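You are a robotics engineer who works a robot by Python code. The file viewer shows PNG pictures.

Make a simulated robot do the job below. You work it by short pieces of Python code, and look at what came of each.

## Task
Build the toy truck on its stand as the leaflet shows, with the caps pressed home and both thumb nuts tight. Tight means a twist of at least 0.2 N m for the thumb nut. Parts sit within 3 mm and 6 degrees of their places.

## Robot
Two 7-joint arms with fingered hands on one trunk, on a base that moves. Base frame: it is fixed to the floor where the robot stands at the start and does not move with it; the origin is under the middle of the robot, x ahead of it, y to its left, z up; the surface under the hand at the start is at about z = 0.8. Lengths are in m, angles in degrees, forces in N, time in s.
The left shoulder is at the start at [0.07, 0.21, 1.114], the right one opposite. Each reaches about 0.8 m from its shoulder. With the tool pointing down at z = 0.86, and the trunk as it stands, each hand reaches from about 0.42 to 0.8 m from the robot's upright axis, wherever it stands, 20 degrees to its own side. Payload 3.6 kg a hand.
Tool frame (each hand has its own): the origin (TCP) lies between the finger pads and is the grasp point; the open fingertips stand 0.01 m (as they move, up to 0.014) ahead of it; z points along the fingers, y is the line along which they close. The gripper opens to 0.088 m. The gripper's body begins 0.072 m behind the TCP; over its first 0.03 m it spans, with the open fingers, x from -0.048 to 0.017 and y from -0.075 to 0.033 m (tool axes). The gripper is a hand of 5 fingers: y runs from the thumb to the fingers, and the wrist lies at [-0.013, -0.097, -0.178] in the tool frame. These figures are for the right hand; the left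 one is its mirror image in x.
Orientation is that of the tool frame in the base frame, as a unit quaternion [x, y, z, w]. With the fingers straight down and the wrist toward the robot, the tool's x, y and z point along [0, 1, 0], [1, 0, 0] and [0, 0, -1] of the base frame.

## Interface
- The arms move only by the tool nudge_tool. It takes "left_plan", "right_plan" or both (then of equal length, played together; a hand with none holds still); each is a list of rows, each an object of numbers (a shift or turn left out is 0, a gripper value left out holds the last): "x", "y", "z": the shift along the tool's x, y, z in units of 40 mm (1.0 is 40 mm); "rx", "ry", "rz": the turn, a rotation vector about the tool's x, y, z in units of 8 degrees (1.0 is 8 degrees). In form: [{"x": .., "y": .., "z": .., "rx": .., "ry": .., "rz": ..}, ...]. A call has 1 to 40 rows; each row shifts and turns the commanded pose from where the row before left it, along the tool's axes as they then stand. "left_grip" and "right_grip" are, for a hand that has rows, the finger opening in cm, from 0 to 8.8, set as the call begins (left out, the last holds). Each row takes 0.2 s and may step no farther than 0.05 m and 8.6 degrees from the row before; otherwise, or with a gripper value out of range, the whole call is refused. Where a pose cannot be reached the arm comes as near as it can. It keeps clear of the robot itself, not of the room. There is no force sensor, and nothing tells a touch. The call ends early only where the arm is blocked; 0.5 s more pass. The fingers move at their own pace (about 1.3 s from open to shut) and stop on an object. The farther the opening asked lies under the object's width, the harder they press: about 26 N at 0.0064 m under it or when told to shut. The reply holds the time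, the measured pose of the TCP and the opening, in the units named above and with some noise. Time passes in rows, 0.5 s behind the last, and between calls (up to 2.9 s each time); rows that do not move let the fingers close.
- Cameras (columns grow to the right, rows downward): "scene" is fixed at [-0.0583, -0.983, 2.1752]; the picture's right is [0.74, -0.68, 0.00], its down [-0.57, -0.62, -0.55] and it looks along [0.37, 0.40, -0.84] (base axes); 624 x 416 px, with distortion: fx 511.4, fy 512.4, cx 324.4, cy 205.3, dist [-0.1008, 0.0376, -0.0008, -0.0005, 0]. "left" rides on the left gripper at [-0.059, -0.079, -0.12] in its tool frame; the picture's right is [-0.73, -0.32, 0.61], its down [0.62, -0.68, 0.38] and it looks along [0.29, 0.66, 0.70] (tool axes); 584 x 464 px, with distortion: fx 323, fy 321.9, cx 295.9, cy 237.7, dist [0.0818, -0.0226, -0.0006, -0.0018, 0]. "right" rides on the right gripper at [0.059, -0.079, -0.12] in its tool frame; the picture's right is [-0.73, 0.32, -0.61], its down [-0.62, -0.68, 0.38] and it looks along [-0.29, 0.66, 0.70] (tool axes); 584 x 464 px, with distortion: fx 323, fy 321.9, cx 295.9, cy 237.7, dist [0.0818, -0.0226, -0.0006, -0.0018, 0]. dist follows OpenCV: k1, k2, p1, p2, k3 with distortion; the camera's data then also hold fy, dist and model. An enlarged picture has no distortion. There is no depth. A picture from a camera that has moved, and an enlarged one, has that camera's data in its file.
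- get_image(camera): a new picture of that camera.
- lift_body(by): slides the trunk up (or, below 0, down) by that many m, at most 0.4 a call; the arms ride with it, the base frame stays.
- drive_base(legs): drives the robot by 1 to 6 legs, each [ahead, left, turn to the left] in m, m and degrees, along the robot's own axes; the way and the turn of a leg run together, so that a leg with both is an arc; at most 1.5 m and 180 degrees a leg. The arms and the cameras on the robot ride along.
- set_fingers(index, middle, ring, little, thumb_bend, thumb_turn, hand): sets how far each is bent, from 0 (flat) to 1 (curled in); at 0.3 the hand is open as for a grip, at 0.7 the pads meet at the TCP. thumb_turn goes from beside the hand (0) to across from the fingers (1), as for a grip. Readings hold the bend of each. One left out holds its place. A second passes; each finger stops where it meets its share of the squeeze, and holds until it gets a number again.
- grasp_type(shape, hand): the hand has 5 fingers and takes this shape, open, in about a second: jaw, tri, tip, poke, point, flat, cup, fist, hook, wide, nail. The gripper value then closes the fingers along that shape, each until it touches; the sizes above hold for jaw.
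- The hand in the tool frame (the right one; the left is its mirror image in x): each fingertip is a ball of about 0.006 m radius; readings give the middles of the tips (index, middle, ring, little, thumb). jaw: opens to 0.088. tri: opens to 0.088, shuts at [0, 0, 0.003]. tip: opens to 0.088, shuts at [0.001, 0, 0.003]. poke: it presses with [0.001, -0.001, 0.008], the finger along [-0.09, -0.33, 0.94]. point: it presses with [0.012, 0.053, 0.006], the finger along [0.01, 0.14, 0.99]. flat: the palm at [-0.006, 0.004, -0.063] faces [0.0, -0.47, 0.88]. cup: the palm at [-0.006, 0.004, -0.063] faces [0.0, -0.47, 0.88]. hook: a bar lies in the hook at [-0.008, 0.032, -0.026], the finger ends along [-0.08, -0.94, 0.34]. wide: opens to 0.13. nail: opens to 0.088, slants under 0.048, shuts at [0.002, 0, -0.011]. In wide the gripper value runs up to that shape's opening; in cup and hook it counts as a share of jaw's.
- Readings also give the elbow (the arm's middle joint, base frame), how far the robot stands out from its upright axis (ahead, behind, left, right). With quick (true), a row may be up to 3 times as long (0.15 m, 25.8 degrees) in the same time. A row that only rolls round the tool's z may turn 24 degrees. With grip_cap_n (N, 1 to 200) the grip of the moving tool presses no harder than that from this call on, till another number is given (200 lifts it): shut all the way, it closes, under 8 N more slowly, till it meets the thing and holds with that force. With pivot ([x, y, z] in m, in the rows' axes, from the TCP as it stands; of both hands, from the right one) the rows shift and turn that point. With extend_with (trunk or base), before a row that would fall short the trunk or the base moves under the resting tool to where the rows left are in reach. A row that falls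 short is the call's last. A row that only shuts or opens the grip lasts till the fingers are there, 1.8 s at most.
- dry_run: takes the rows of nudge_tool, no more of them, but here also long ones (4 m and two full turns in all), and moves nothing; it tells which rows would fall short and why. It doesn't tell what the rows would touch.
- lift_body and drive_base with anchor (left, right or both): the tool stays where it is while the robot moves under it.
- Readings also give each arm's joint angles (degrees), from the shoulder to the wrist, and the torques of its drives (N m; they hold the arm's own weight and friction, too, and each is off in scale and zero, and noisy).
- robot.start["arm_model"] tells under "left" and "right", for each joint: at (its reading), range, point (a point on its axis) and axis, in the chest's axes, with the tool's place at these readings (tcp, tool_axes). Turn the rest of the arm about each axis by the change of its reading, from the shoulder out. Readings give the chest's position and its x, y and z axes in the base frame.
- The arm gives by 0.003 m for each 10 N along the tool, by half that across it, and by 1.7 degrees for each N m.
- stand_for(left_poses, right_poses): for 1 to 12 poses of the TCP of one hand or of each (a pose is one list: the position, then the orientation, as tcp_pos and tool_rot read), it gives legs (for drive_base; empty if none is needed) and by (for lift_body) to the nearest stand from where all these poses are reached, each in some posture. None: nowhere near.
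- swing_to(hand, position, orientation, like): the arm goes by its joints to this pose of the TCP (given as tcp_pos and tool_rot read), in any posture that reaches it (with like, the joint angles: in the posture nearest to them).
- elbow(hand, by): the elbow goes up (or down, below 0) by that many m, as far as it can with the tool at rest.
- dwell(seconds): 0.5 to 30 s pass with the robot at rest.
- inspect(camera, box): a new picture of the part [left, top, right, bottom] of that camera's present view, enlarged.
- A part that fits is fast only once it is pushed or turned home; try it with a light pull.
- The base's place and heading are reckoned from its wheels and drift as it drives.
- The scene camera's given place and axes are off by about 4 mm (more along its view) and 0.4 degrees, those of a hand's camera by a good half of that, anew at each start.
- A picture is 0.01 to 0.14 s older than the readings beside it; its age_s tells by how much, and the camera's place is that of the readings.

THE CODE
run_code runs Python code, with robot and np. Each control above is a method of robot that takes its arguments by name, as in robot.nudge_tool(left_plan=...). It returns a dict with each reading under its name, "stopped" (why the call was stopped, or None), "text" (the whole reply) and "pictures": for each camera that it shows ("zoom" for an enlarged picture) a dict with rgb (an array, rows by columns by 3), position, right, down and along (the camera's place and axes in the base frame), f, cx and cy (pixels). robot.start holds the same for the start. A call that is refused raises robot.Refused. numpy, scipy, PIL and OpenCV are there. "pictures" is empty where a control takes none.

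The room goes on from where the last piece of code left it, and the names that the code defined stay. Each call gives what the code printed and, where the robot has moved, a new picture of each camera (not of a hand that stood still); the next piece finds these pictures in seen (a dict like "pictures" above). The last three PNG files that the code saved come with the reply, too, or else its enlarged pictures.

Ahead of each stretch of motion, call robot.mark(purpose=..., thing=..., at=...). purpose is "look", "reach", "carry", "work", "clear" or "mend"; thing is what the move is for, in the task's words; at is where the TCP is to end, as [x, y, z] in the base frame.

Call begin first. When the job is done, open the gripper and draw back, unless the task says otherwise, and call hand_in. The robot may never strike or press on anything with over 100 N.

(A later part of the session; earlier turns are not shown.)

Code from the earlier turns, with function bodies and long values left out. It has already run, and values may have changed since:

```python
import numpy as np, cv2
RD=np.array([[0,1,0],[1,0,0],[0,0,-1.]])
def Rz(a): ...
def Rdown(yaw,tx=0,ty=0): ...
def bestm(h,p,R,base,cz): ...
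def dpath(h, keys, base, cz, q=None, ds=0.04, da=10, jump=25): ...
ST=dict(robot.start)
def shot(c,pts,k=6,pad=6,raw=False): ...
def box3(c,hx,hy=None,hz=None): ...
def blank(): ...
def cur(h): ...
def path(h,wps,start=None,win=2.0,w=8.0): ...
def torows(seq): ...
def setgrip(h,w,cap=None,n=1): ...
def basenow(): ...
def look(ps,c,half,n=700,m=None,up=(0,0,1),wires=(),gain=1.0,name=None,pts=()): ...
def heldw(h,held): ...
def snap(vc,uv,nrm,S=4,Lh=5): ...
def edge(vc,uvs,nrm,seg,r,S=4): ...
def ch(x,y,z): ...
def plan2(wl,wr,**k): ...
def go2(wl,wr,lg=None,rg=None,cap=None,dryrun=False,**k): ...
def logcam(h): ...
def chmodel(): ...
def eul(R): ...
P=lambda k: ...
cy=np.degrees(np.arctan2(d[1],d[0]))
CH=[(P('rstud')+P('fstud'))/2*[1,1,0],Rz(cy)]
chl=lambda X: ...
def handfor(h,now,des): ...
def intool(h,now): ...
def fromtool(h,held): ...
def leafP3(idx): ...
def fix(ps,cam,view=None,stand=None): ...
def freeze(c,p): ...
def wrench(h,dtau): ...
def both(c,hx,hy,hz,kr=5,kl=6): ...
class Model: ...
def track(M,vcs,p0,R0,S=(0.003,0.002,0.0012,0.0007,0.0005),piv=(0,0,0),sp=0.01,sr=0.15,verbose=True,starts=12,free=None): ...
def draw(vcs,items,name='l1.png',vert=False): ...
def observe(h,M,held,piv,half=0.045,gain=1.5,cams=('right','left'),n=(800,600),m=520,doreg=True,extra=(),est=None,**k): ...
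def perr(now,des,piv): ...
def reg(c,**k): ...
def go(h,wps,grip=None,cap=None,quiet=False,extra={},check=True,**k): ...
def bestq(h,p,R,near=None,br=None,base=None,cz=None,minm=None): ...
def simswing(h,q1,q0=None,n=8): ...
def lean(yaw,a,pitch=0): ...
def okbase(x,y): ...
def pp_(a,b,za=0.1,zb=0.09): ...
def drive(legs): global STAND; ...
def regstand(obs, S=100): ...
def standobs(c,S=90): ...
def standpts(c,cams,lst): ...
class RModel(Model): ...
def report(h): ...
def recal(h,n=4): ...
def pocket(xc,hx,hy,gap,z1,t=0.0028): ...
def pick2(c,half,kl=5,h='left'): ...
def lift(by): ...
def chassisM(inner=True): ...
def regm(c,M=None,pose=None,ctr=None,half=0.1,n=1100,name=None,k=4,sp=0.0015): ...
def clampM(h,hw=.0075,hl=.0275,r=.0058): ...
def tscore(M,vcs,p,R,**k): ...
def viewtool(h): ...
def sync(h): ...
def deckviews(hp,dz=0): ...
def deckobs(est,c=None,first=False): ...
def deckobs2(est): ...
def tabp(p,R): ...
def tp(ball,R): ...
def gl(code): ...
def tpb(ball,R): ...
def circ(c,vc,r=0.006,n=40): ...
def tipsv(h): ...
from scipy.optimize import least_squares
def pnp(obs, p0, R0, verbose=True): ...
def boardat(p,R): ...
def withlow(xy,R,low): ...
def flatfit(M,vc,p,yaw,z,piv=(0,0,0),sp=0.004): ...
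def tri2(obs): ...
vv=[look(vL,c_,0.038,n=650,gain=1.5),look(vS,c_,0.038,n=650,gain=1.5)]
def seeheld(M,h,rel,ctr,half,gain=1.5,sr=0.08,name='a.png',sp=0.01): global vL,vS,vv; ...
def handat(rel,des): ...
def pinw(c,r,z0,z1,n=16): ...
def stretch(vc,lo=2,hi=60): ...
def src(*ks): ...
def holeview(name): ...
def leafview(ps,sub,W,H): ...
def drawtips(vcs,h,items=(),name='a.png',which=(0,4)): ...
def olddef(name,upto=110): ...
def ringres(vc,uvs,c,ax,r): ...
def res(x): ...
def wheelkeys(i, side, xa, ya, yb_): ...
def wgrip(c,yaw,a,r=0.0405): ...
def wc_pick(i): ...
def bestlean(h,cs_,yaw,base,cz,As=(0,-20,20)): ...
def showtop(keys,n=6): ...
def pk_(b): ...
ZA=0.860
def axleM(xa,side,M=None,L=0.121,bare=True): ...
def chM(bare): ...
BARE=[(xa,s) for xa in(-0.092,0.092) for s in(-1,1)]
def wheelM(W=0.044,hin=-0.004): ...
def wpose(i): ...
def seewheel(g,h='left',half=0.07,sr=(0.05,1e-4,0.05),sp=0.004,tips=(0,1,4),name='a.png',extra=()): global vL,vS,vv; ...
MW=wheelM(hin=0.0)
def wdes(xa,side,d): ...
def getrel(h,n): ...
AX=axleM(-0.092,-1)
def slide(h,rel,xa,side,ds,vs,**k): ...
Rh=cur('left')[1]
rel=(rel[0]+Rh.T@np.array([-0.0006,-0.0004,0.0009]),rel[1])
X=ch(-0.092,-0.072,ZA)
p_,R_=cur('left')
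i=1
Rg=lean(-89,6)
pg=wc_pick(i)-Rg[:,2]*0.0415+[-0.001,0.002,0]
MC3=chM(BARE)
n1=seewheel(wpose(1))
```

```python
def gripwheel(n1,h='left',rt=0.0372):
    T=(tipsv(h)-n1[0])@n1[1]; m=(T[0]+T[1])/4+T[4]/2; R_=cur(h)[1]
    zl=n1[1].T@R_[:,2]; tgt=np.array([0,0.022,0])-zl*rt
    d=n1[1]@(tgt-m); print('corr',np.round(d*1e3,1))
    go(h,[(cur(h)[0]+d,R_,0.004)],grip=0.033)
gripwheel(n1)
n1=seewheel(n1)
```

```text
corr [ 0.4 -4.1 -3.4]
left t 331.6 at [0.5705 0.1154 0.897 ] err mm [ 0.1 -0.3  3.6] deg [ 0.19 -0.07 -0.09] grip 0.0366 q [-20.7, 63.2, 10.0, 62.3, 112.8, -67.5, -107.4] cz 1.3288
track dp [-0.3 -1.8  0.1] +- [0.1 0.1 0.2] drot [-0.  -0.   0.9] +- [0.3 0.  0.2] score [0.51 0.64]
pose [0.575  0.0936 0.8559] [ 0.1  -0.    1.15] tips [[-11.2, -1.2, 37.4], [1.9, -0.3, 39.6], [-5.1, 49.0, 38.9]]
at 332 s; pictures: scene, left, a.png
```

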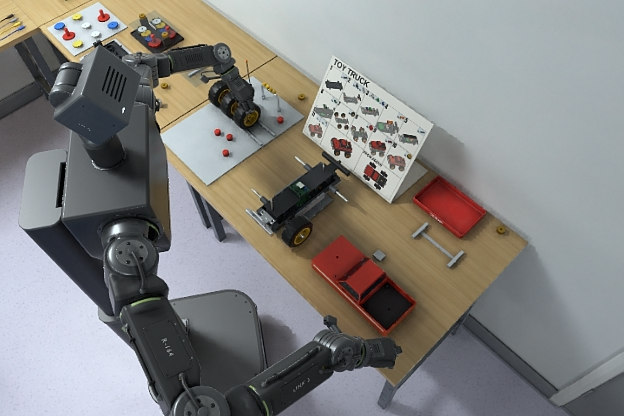

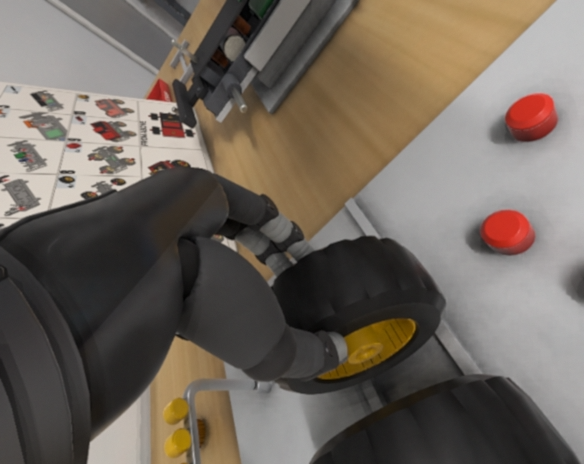

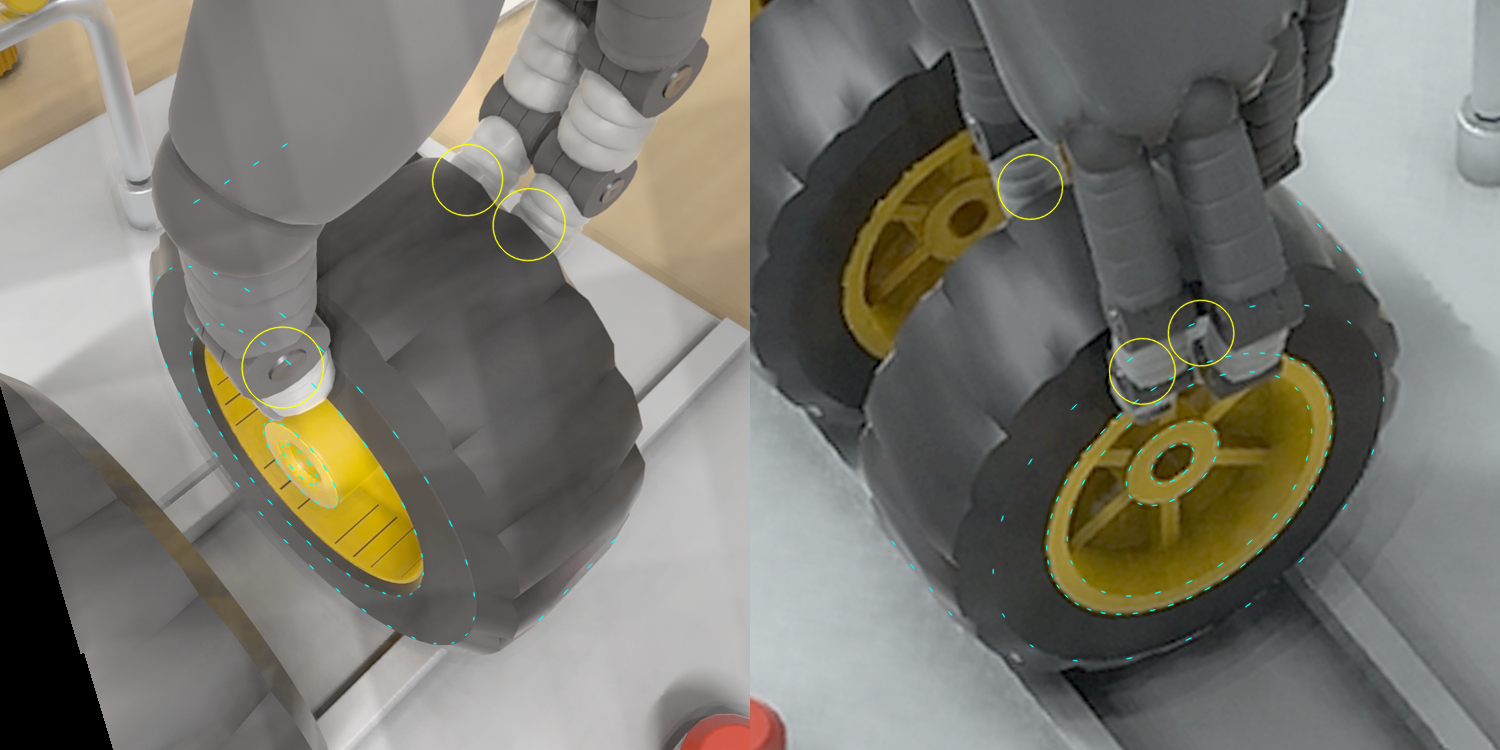

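```python
rel=getrel('left',n1); p_,R_=cur('left'); xa,side=0.092,-1
des=wdes(xa,side,0.056); ph,Rh=handat(rel,des)
robot.mark(purpose='carry',thing='wheel',at=[float(v) for v in handat(rel,wdes(xa,side,0))[0]])
go('left',[(p_+[0,-0.003,0.025],R_,0.014),(np.array([0.55,-0.02,0.985]),R_,0.042),(np.array([0.535,-0.17,1.025]),Rh,0.048),(np.array([0.545,-0.36,1.025]),Rh,0.045),(ph+[-0.004,-0.004,0.085],Rh,0.035),(ph,Rh,0.02)])
def atwheel(xa,side,d,h='left'):
    global AX
    regm(h,M=MC3,ctr=ch(xa*0.9,side*0.07,0.865),half=0.09,name='b.png')
    AX=axleM(xa,side); Rh=cur(h)[1]
    n1=seewheel((viewtool(h)+Rh@rel[0],Rh@rel[1]),extra=[(AX,*CH)])
    perr(n1,wdes(xa,side,d),(0,0.044,0)); return n1
n1=atwheel(xa,side,0.056)
```

```text
left t 337.2 at [ 0.5728 -0.4163  0.9021] err mm [-0.4 -1.9  0.7] deg [ 0.29 -0.07 -0.  ] grip 0.0354 q [38.5, 21.9, -43.1, 67.0, 57.6, -53.7, -40.3] cz 1.333
regm left moved [-0.68 -0.76 -0.04] [-0.  0.  0.]
track dp [-1.3  0.3 -1.2] +- [0.2 0.1 0.2] drot [0.4 0.  0.5] +- [0.3 0.  0.2] score [0.5  0.47]
pose [ 0.5765 -0.4386  0.8589] [ 0.45 -0.01  1.52] tips [[-10.2, -1.9, 38.5], [4.1, -0.9, 40.2], [-2.8, 48.0, 40.5]]
off target mm [-2.6 -2.3 -0.8] deg [0.4 0.  0.5]
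at 337 s; pictures: scene, left, b.png, a.png
```

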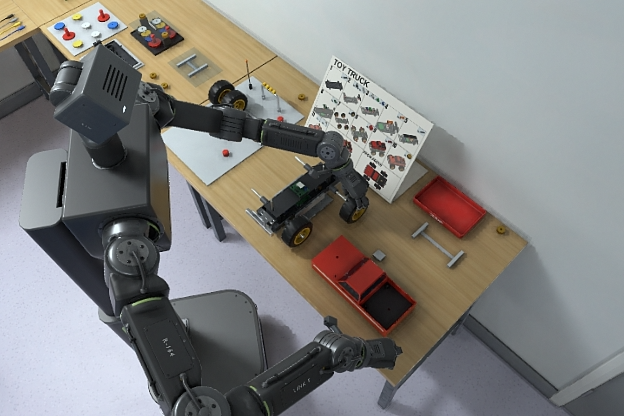

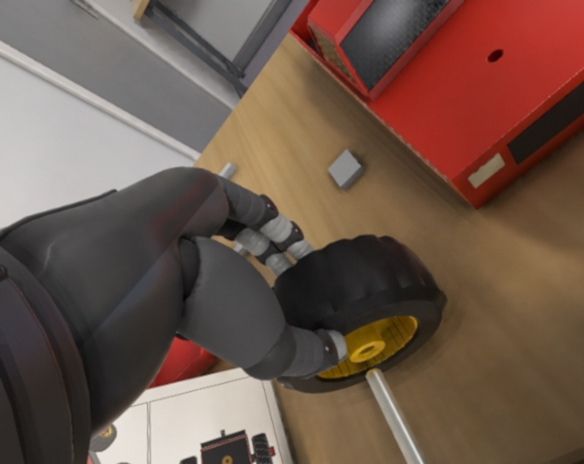

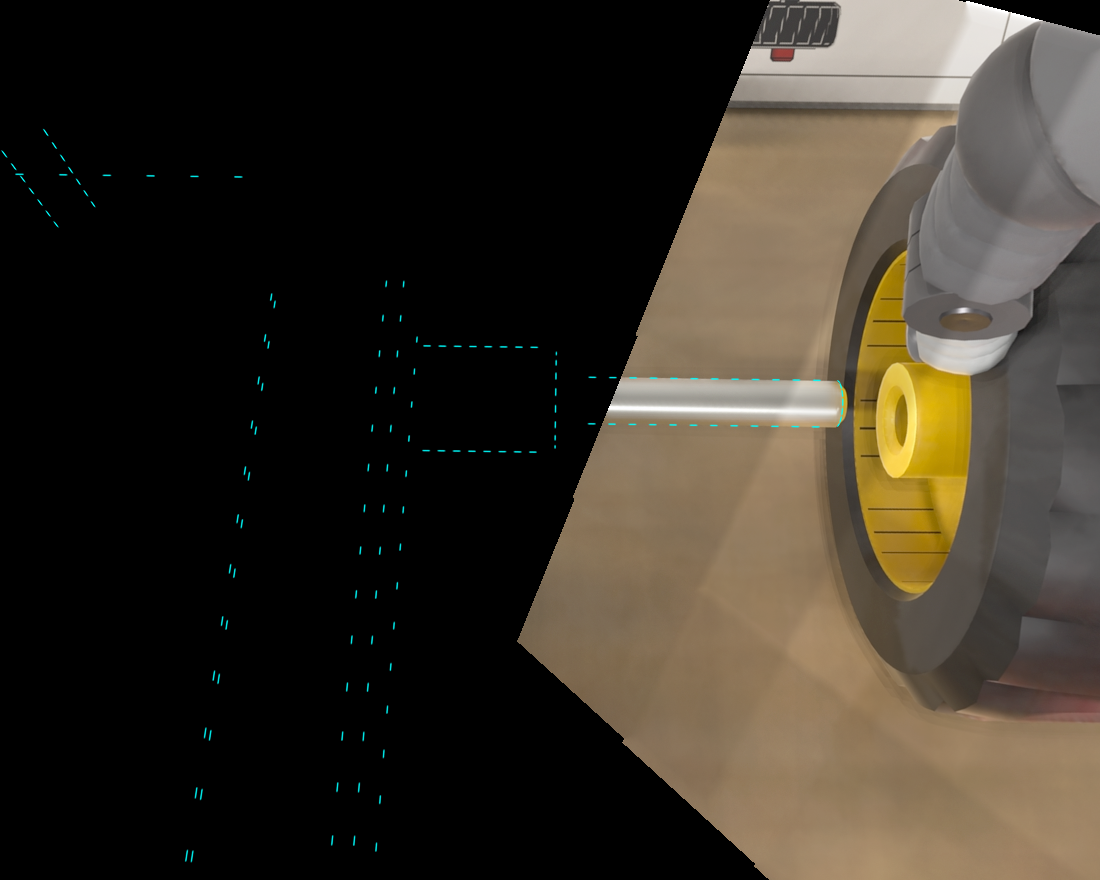

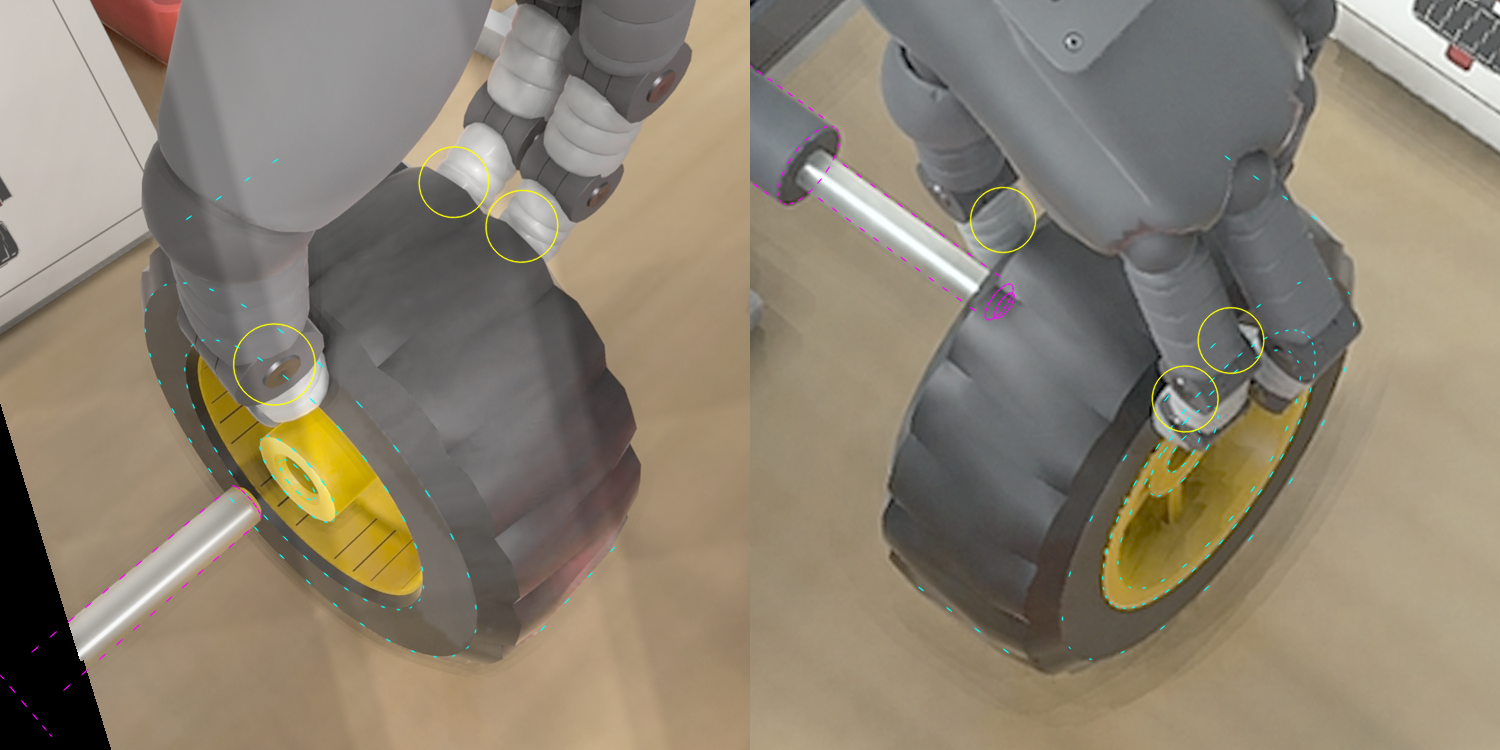

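```python
sync('left'); rel=getrel('left',n1)
slide('left',rel,xa,side,[0.055,0.038],[0.003,0.004])
n1=atwheel(xa,side,0.038)
```

```text
sync left [-1.1 -2.6  0.2]
left t 339.2 at [ 0.575  -0.3954  0.9036] err mm [0.7 0.9 1. ] deg [0.18 0.04 0.09] grip 0.0354 q [36.5, 25.2, -41.8, 70.3, 59.8, -53.9, -42.0] cz 1.3331
regm left moved [-1.95  0.31 -0.28] [-0.  0. -0.]
track dp [ 0.1 -0.9  0.3] +- [0.2 0.1 0.2] drot [-0.1 -0.   0.1] +- [0.3 0.  0.2] score [0.44 0.51]
pose [ 0.5777 -0.4188  0.8611] [-0.14  0.    1.16] tips [[-10.3, -1.1, 38.2], [3.8, -0.0, 39.0], [-2.8, 48.8, 40.3]]
off target mm [-0.7 -0.5  1. ] deg [-0.1 -0.   0.1]
at 339 s; pictures: scene, left, b.png, a.png
```

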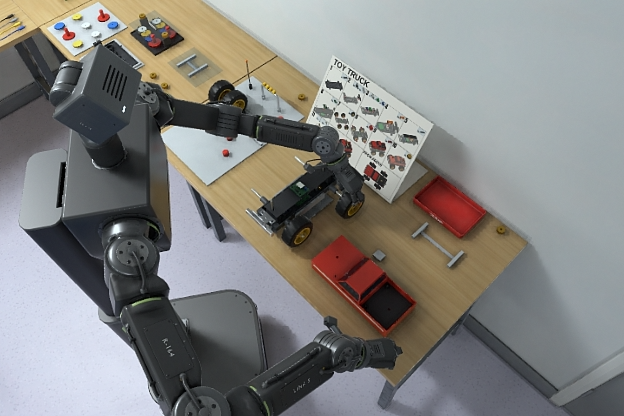

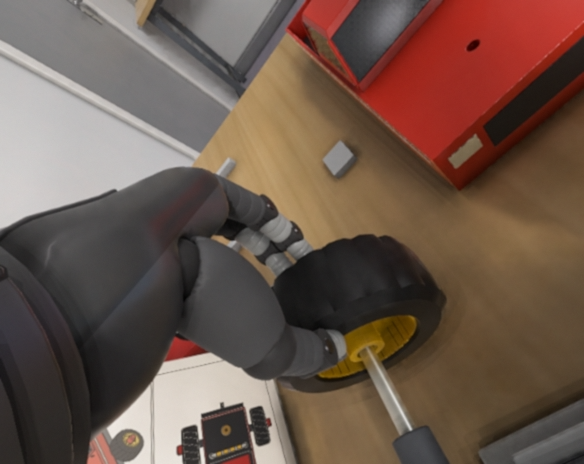

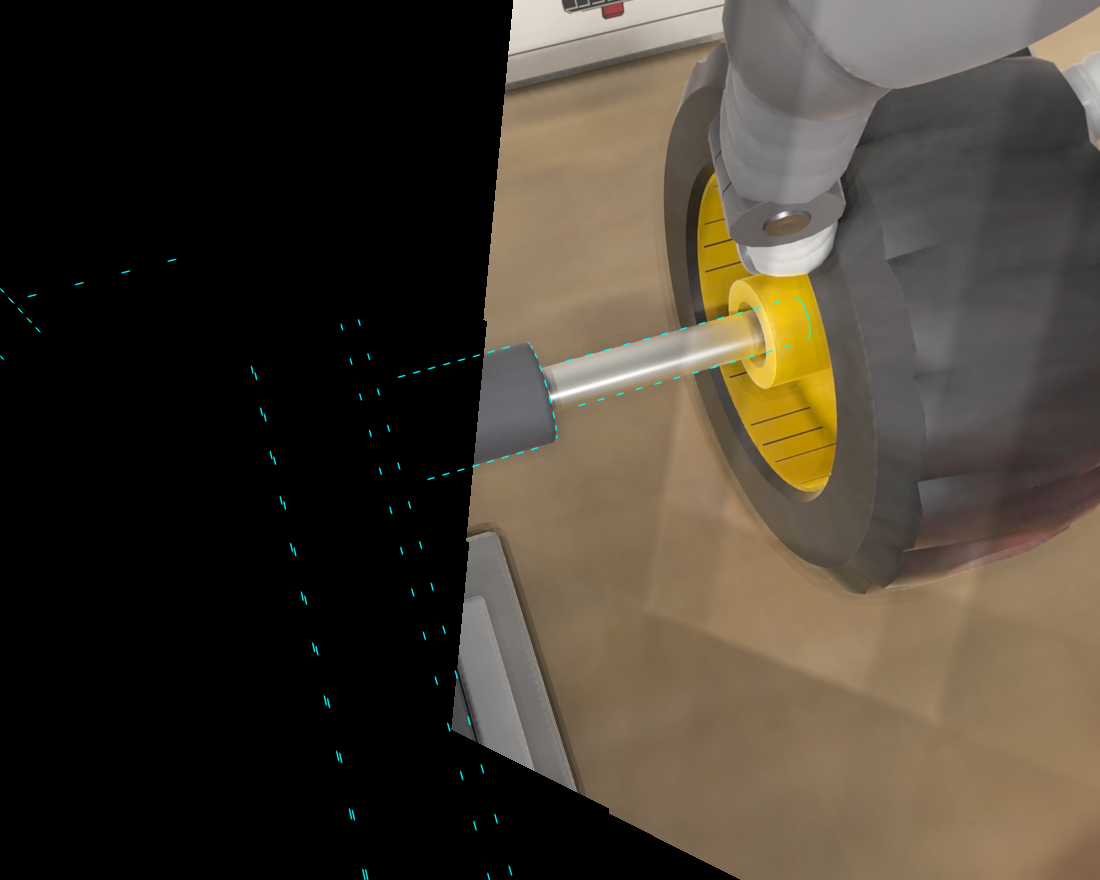

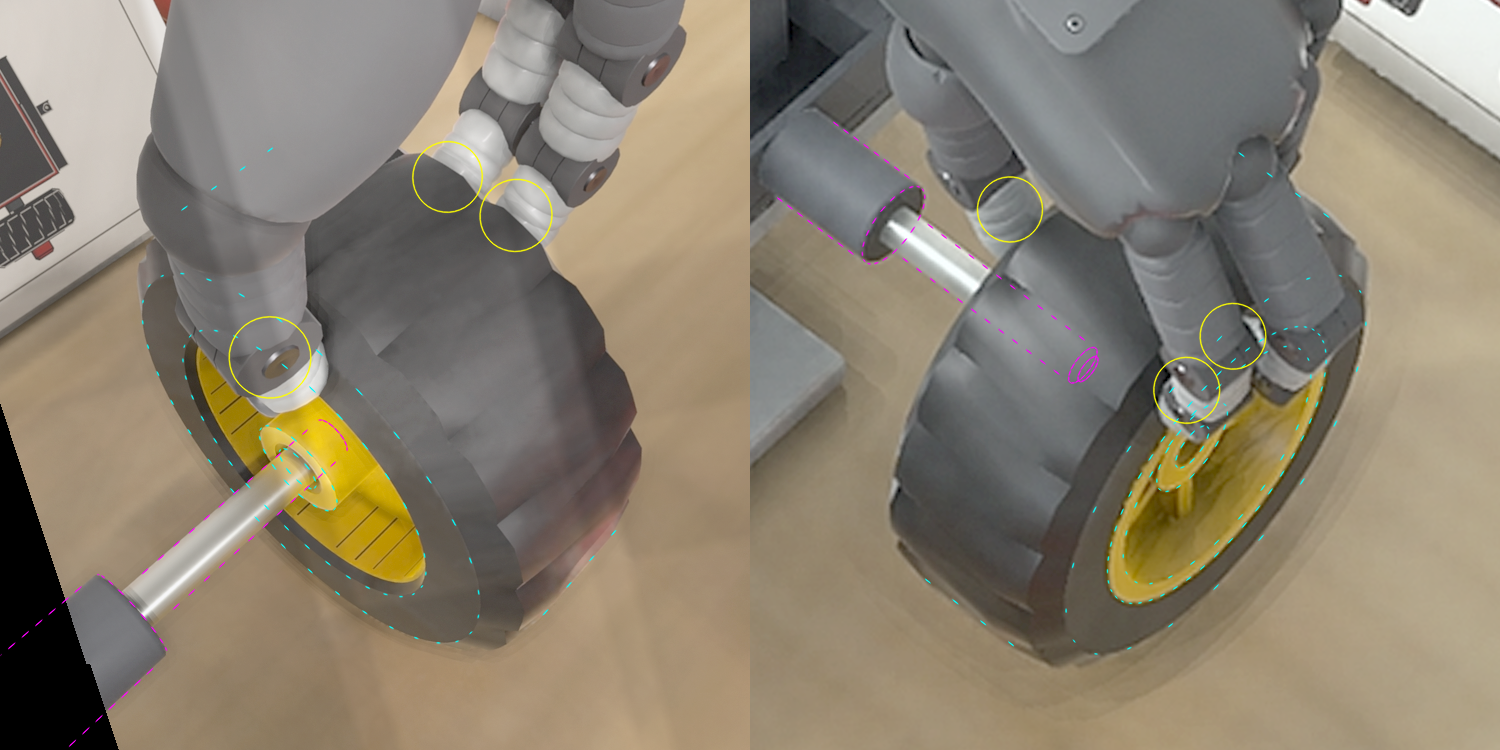

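```python
Rh=cur('left')[1]
rel=(rel[0]+Rh.T@np.array([-0.0004,-0.0005,0.0008]),rel[1])
slide('left',rel,xa,side,[0.006,-0.0018],[0.01,0.004])
X=ch(xa,side*0.072,ZA); b_=look(shot('left',box3(X,0.02,0.02,0.02)),X,0.025,500,gain=1.5,name='c.png')
n1=seewheel((viewtool('left')+Rh@rel[0],Rh@rel[1]),extra=[(AX,*CH)]); perr(n1,wdes(xa,side,0),(0,0.044,0))
base,cz=basenow(); print(base,cz)
for pos in [(0.56,-0.1,0.98),(0.5,-0.1,0.98),(0.56,0.0,0.96),(0.5,0.0,0.96),(0.56,0.1,0.96),(0.5,0.1,0.96),(0.45,-0.05,0.93)]:
    print(pos,[(y_,round(float(bestm('left',np.array(pos),Rdown(y_),base,cz)))) for y_ in(-90,-60,-30,0,30,60,90)])
```

```text
left t 341.4 at [ 0.5746 -0.3559  0.9039] err mm [0.7 0.1 2.1] deg [-0.06  0.15  0.19] grip 0.0351 q [32.3, 31.2, -39.7, 76.5, 62.6, -54.2, -43.1] cz 1.3331
track dp [-0.  -1.8 -1.1] +- [0.2 0.1 0.3] drot [-1.1 -0.  -0.8] +- [0.3 0.  0.3] score [0.36 0.44]
pose [ 0.5778 -0.3791  0.8609] [-1.12  0.01  0.24] tips [[-9.4, -0.5, 38.4], [4.1, -0.7, 40.1], [-3.3, 49.3, 41.6]]
off target mm [ 0.7  1.3 -0. ] deg [-1.1 -0.  -0.8]
(np.float64(0.004904071738539015), np.float64(-0.21483691157043527), -31.1) 1.3331
(0.56, -0.1, 0.98) [(-90, 40), (-60, 34), (-30, 25), (0, 20), (30, 6), (60, 2), (90, 3)]
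(0.5, -0.1, 0.98) [(-90, 32), (-60, 22), (-30, 13), (0, 10), (30, 5), (60, 2), (90, 1)]
(0.56, 0.0, 0.96) [(-90, 36), (-60, 44), (-30, 33), (0, 26), (30, 15), (60, 10), (90, 11)]
(0.5, 0.0, 0.96) [(-90, 42), (-60, 32), (-30, 22), (0, 15), (30, 14), (60, 7), (90, 8)]
(0.56, 0.1, 0.96) [(-90, 27), (-60, 47), (-30, 43), (0, 34), (30, 30), (60, 24), (90, 21)]
(0.5, 0.1, 0.96) [(-90, 35), (-60, 40), (-30, 34), (0, 24), (30, 20), (60, 22), (90, 19)]
(0.45, -0.05, 0.93) [(-90, 32), (-60, 23), (-30, 14), (0, 10), (30, 5), (60, -3), (90, -1)]
at 341 s; pictures: scene, left, c.png, a.png
```

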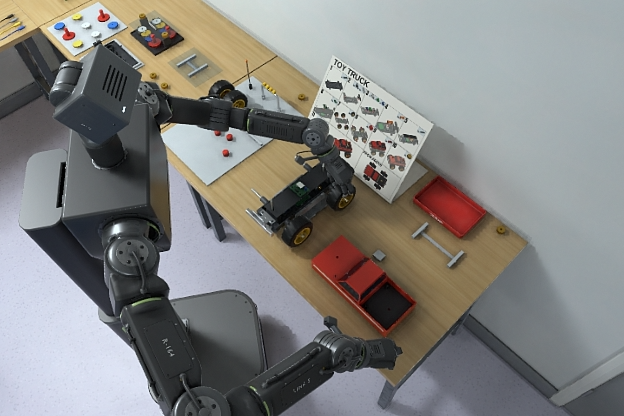

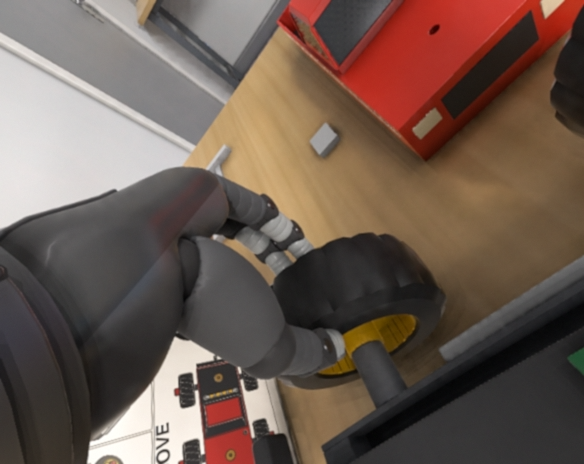

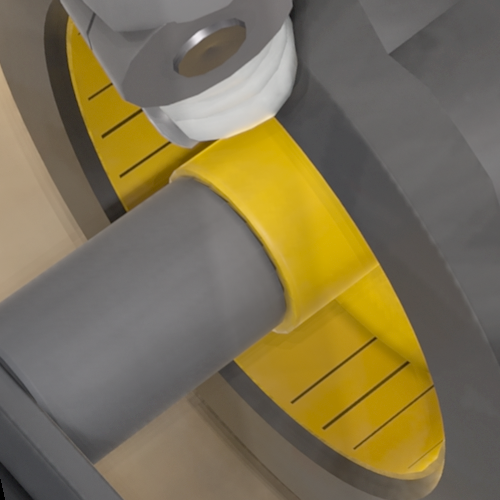

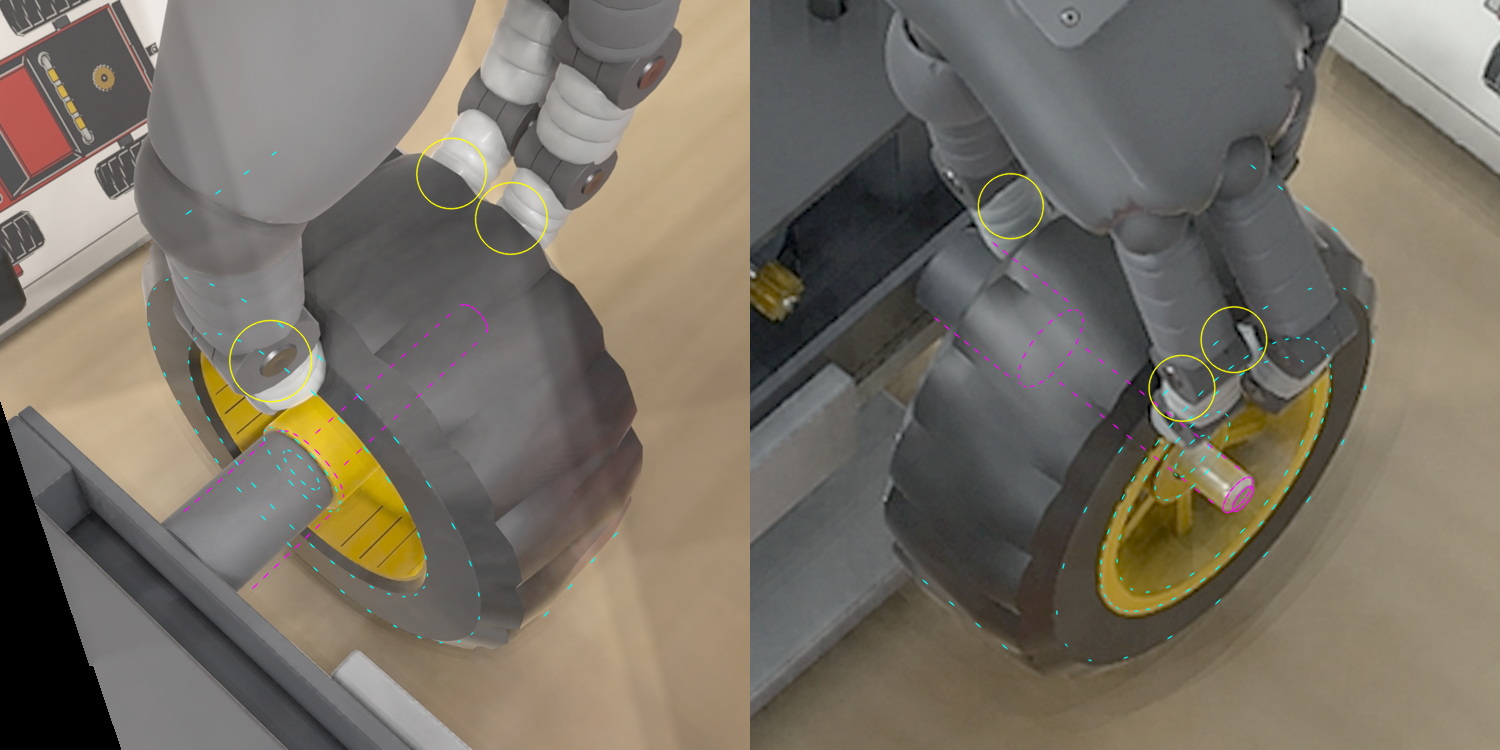

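```python
p_,R_=cur('left'); i=2; Rg=Rdown(91); pg=wc_pick(i)+[0.001,0,0.0402]
wgo=[(p_+[0,0,0.03],R_,0.018),(np.array([0.555,-0.3,0.965]),Rdown(-89),0.04),(np.array([0.56,-0.08,0.965]),Rdown(-75),0.048),(np.array([0.565,0.03,0.96]),Rdown(-35),0.048),(np.array([0.57,0.12,0.955]),Rdown(25),0.048),(pg+[0,-0.008,0.045],Rg,0.04),(pg+[0,0,0.028],Rg,0.02),(pg,Rg,0.012)]
pre=ch(0.092,0.15,0.9)
wback=[(pg+[0,-0.004,0.025],Rg,0.014),(np.array([0.57,0.13,0.93]),Rdown(35),0.04),(np.array([0.565,0.04,0.925]),Rdown(-35),0.04),(pre+[0,0.04,0.01],Rdown(-89),0.04),(pre,Rdown(-89),0.02),(ch(0.092,0.094,0.9),Rdown(-89),0.02)]
def dryall(h,wps):
    seq=path(h,wps); n=len(seq)-1; s2=seq if n<=40 else [seq[j] for j in np.linspace(0,n,41).round().astype(int)]
    t=robot.dry_run(**{h+'_plan':torows(s2)})['text']; print(n,'rows:',t[:400].replace('\n',' | ')); return 'every row is in reach' in t
dryall('left',wgo); dryall('left',wgo+wback)
print(dpath('left',[cur('left')]+[w[:2] for w in wgo+wback],base,cz,q=np.radians(ST['left_joint angles'])))
blank()
```

```text
35 rows: every row is in reach | left fingertips at the last pose, as now bent (base frame): [[0.583, 0.22, 0.893], [0.569, 0.22, 0.894], [0.555, 0.191, 0.952], [0.545, 0.19, 0.956], [0.576, 0.171, 0.895]]
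64 rows: every row is in reach | left fingertips at the last pose, as now bent (base frame): [[0.567, -0.191, 0.897], [0.581, -0.191, 0.898], [0.594, -0.163, 0.956], [0.604, -0.162, 0.96], [0.573, -0.142, 0.899]]
(np.float64(3.818850405343143), array([[ 33.,  34., -44.,  78.,  64., -52., -41.],
       [ 48.,  43., -67.,  83.,  75., -43., -31.],
       [ 61.,  57., -84.,  93.,  91., -39., -30.],
       [-19.,  80.,  -7., 101., 104., -38., -50.],
       [-39.,  49.,  33., 106.,  66., -51., -15.],
       [ -9.,  16.,  50., 109.,  10., -78.,  14.],
       [ 69.,   6., 110.,  88., -89., -39.,  32.],
       [ 67.,   8., 112.,  85., -89., -38.,  34.],
       [ 65.,   9., 114.,  80., -90., -36.,  38.],
       [ 65.,   7., 109.,  85., -86., -40.,  34.],
       [  6.,   4.,  60., 105.,  -6., -74.,   4.],
       [-34.,  45.,  31., 100.,  66., -50., -23.],
       [ 20.,  75., -51.,  84., 121., -43., -80.],
       [ 33.,  72., -66.,  84., 119., -39., -75.],
       [ 36.,  65., -65.,  85., 107., -39., -62.]]))
at 341 s; pictures: scene, l1.png
```

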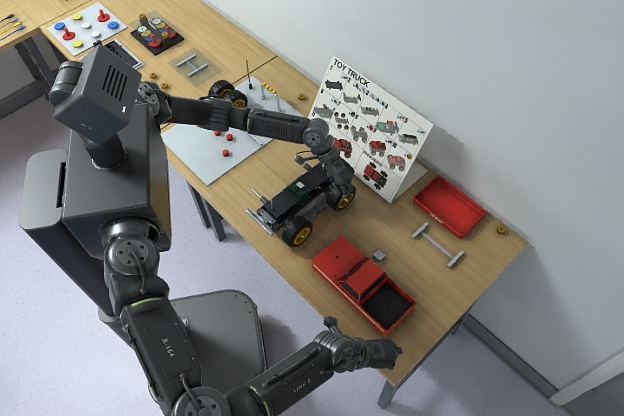

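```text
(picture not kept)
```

```python
robot.mark(purpose='clear',thing='wheel',at=[float(v) for v in p_+[0,0,0.03]])
setgrip('left',0.058)
robot.mark(purpose='reach',thing='wheel',at=[float(v) for v in pg])
go('left',wgo)
BARE.remove((0.092,-1)); MC3=chM(BARE)
n1=seewheel(wpose(2))
```

```text
left t 343.0 at [ 0.5748 -0.3537  0.9018] err mm [0.9 2.3 0. ] deg [ 0.19  0.04 -0.03] grip 0.0588 q [32.2, 31.3, -39.8, 76.6, 62.4, -54.3, -42.9] cz 1.3331
  tips [[-0.0064, 0.0351, 0.0031], [0.0071, 0.0347, 0.0034], [0.0214, -0.0057, -0.0476], [0.0306, -0.0069, -0.0526], [0.0001, -0.0358, 0.0029]] bend [0.43, 0.43, 0.96, 0.97, 0.44, 0.99]
left t 351.3 at [0.5786 0.1941 0.8979] err mm [3.4 2.2 2.2] deg [ 0.12 -0.11  0.01] grip 0.0586 q [-5.8, 76.3, -26.5, 80.2, 46.9, -77.8, 131.3] cz 1.3302
track dp [ 1.   1.9 -3.4] +- [0.2 0.2 0.3] drot [-0.6  0.   0.1] +- [0.3 0.  0.3] score [0.29 0.68]
pose [0.5753 0.1718 0.8524] [-0.58  0.01  1.14] tips [[8.2, 56.4, 42.9], [-5.3, 56.0, 42.6], [1.6, -14.5, 42.4]]
at 351 s; pictures: scene, left, a.png
```

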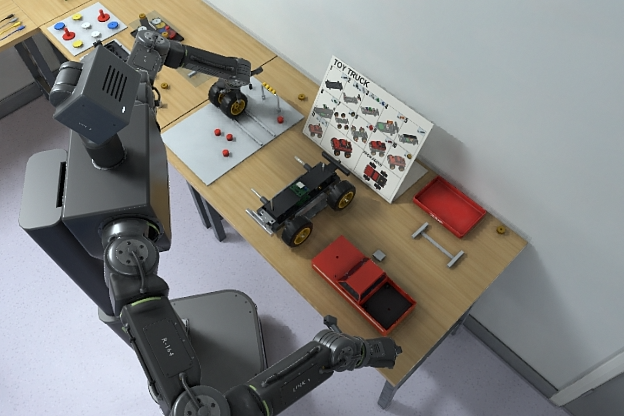

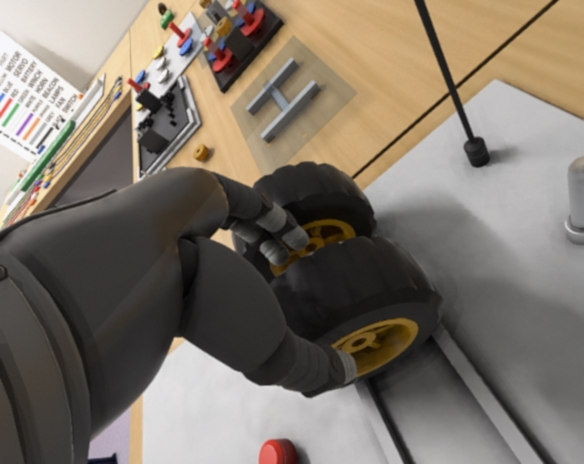

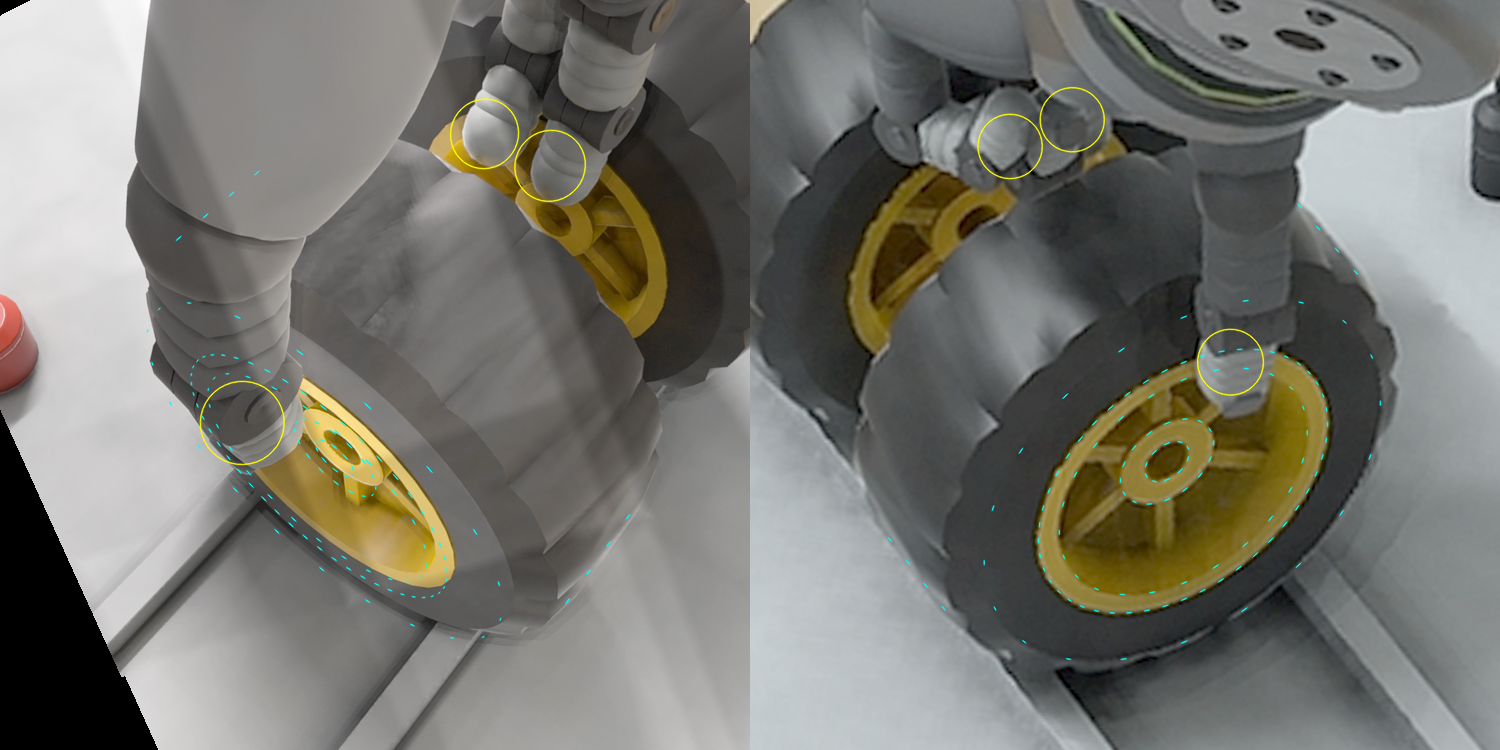

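```python
def wheelrel(g,vc,sp=0.004):
    best=None
    for d_ in [(0,0,0),(0,0.004,0),(0,-0.004,0),(0,0,0.004),(0.004,0.004,0)]:
        o=track(MW,[vc],g[0]+d_,g[1],piv=(0,0.022,0),sr=np.array([0.004,1e-4,0.004]),sp=sp,starts=5,verbose=False)
        sc=tscore(MW,[vc],*o) if False else None
        best=best or []; best.append(o)
    return best
print(olddef('tscore'))
L_=vv[0]
nL=pnp([(L_,(341,447),(0,0.0063,0))],*wpose(2),verbose=False)
rimL=[(455,560),(447,585),(420,587),(350,555),(290,505),(440,515),(400,462),(350,412),(305,377)]
hubL=[(383,470),(370,485),(340,474),(312,445),(305,415),(325,410),(360,436)]
g=wpose(2); ax=g[1][:,1]
s_=least_squares(lambda x:np.r_[ringres(L_,rimL,g[0]+x,ax,0.031),ringres(L_,hubL,g[0]+x+ax*0.0063,ax,0.010),x/0.005*0.3],np.zeros(3),x_scale=1e-3); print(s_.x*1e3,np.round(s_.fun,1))
nL=track(MW,[L_],g[0]+s_.x,g[1],piv=(0,0.022,0),sr=np.array([0.004,1e-4,0.004]),sp=0.002,S=(0.0012,0.0007,0.0005),starts=4)
T=drawtips([L_],'left',[(MW,*nL)],which=(0,1,4)); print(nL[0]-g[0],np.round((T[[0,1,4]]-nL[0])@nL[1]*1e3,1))
```

```text
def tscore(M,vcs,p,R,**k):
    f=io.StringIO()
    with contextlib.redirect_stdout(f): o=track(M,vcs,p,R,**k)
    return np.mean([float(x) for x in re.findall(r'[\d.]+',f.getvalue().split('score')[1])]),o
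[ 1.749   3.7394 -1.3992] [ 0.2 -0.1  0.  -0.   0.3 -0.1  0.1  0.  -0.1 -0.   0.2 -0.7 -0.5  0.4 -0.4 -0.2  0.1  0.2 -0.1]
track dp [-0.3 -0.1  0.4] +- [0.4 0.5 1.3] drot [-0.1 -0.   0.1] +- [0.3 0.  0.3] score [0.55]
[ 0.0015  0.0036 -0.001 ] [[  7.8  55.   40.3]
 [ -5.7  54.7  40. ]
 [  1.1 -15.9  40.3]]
at 351 s; pictures: a.png
```

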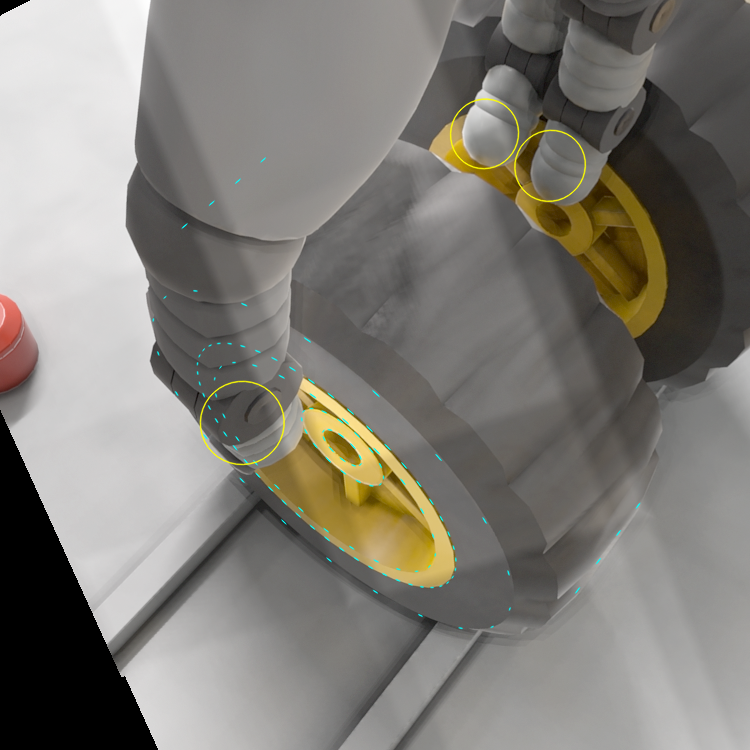

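```python
p_,R_=cur('left')
go('left',[(p_+[-0.001,0.001,-0.0032],R_,0.004)],grip=0.033)
def wheelL(g,h='left',sr=0.03):
    global vv
    c_=g[0]+g[1]@np.array([0,0.022,0])+[0,0,0.008]
    L_=look(shot(h,box3(c_,0.055,0.04,0.055),k=4),c_,0.07,n=750,gain=1.7); vv=[L_]
    nL=track(MW,[L_],*g,piv=(0,0.022,0),sr=np.array([sr,1e-4,sr]),sp=0.003,starts=24)
    T=drawtips([L_],h,[(MW,*nL)],which=(0,1,4)); print('pose',np.round(nL[0],4),eul(nL[1]),np.round((T[[0,1,4]]-nL[0])@nL[1]*1e3,1).tolist()); return nL
nL=wheelL(nL)
```

```text
left t 353.2 at [0.5761 0.1945 0.8959] err mm [1.9 1.6 3.4] deg [ 0.23 -0.11  0.13] grip 0.0382 q [-5.9, 76.0, -26.6, 79.8, 46.6, -77.5, 131.3] cz 1.3302
track dp [ 0.9  0.3 -0.1] +- [0.4 0.4 1.1] drot [ 0.1 -0.   0.2] +- [0.3 0.  0.3] score [0.61]
pose [0.5767 0.1738 0.8544] [ 0.  -0.   1.3] [[8.1, 43.6, 38.3], [-6.9, 44.1, 38.8], [0.8, -6.2, 39.9]]
at 353 s; pictures: scene, left, a.png
```

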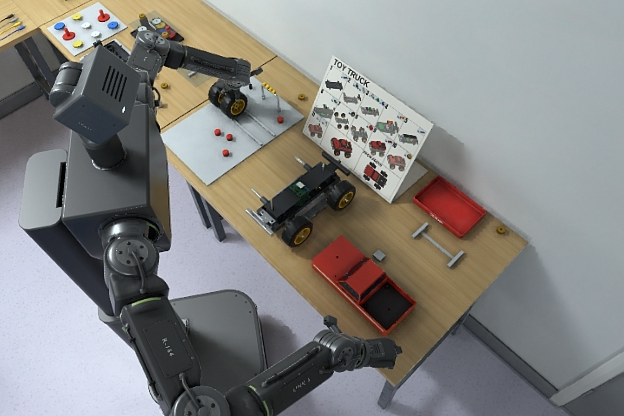

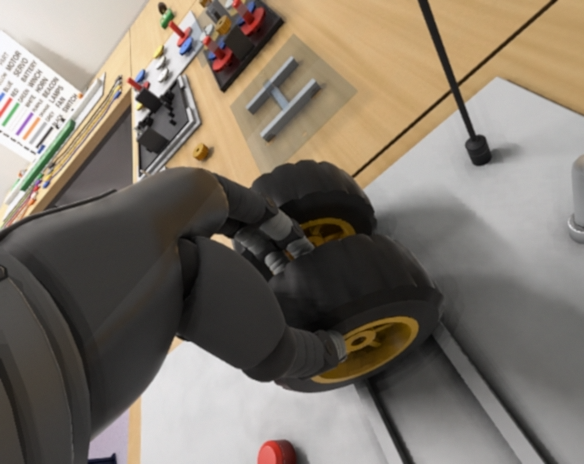

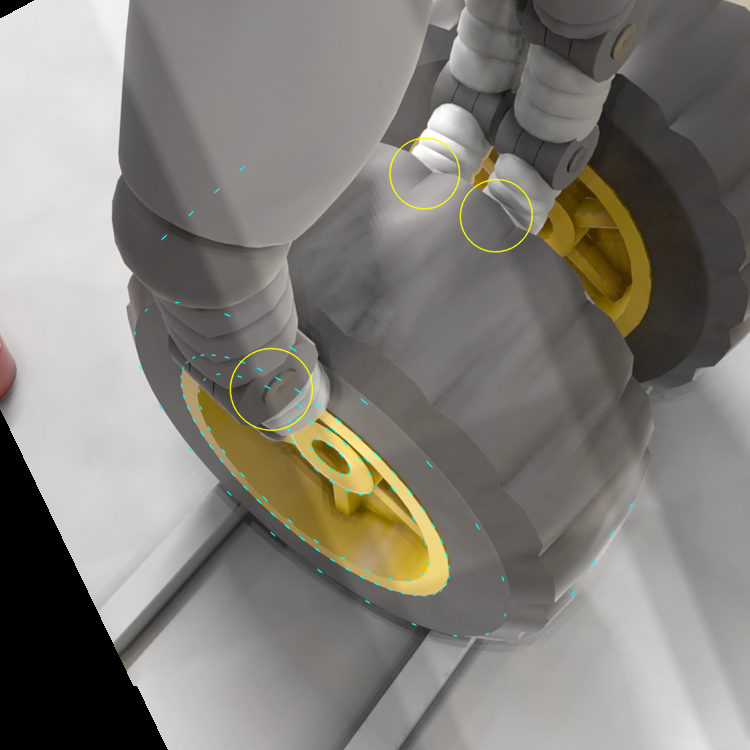

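```python
rel=getrel('left',nL); p_,R_=cur('left'); xa,side=0.092,1
des=wdes(xa,side,0.057); ph,Rh=handat(rel,des); print(ph,eul(Rh@RD.T))
robot.mark(purpose='carry',thing='wheel',at=[float(v) for v in handat(rel,wdes(xa,side,0))[0]])
go('left',[(p_+[0,-0.012,0.022],R_,0.014),(np.array([0.57,0.13,0.928]),Rdown(45),0.04),(np.array([0.567,0.04,0.925]),Rdown(-35),0.04),(ph+[0,0.035,0.008],Rh,0.04),(ph,Rh,0.018)])
n1=atwheel(xa,side,0.057)
```

```text
[ 0.5723 -0.1126  0.9017] [  0.     0.   -89.24]
left t 359.5 at [ 0.5745 -0.1101  0.902 ] err mm [2.2 2.4 0.3] deg [0.11 0.12 0.37] grip 0.0359 q [13.4, 64.6, -34.0, 83.4, -77.2, 50.2, 111.2] cz 1.3289
regm left moved [-0.83 -2.31 -1.94] [ 0.06 -0.   -0.02]
track dp [-1.9  2.3  3.8] +- [0.1 0.1 0.2] drot [0.4 0.  0.1] +- [0.3 0.  0.3] score [0.52 0.49]
pose [ 0.5724 -0.0909  0.8625] [  -0.36    0.01 -178.87] tips [[5.4, 47.0, 35.2], [-8.7, 46.2, 35.2], [-1.1, -2.5, 35.9]]
off target mm [0.1 1.5 2.2] deg [0.4 0.  0.1]
at 360 s; pictures: scene, left, b.png, a.png
```

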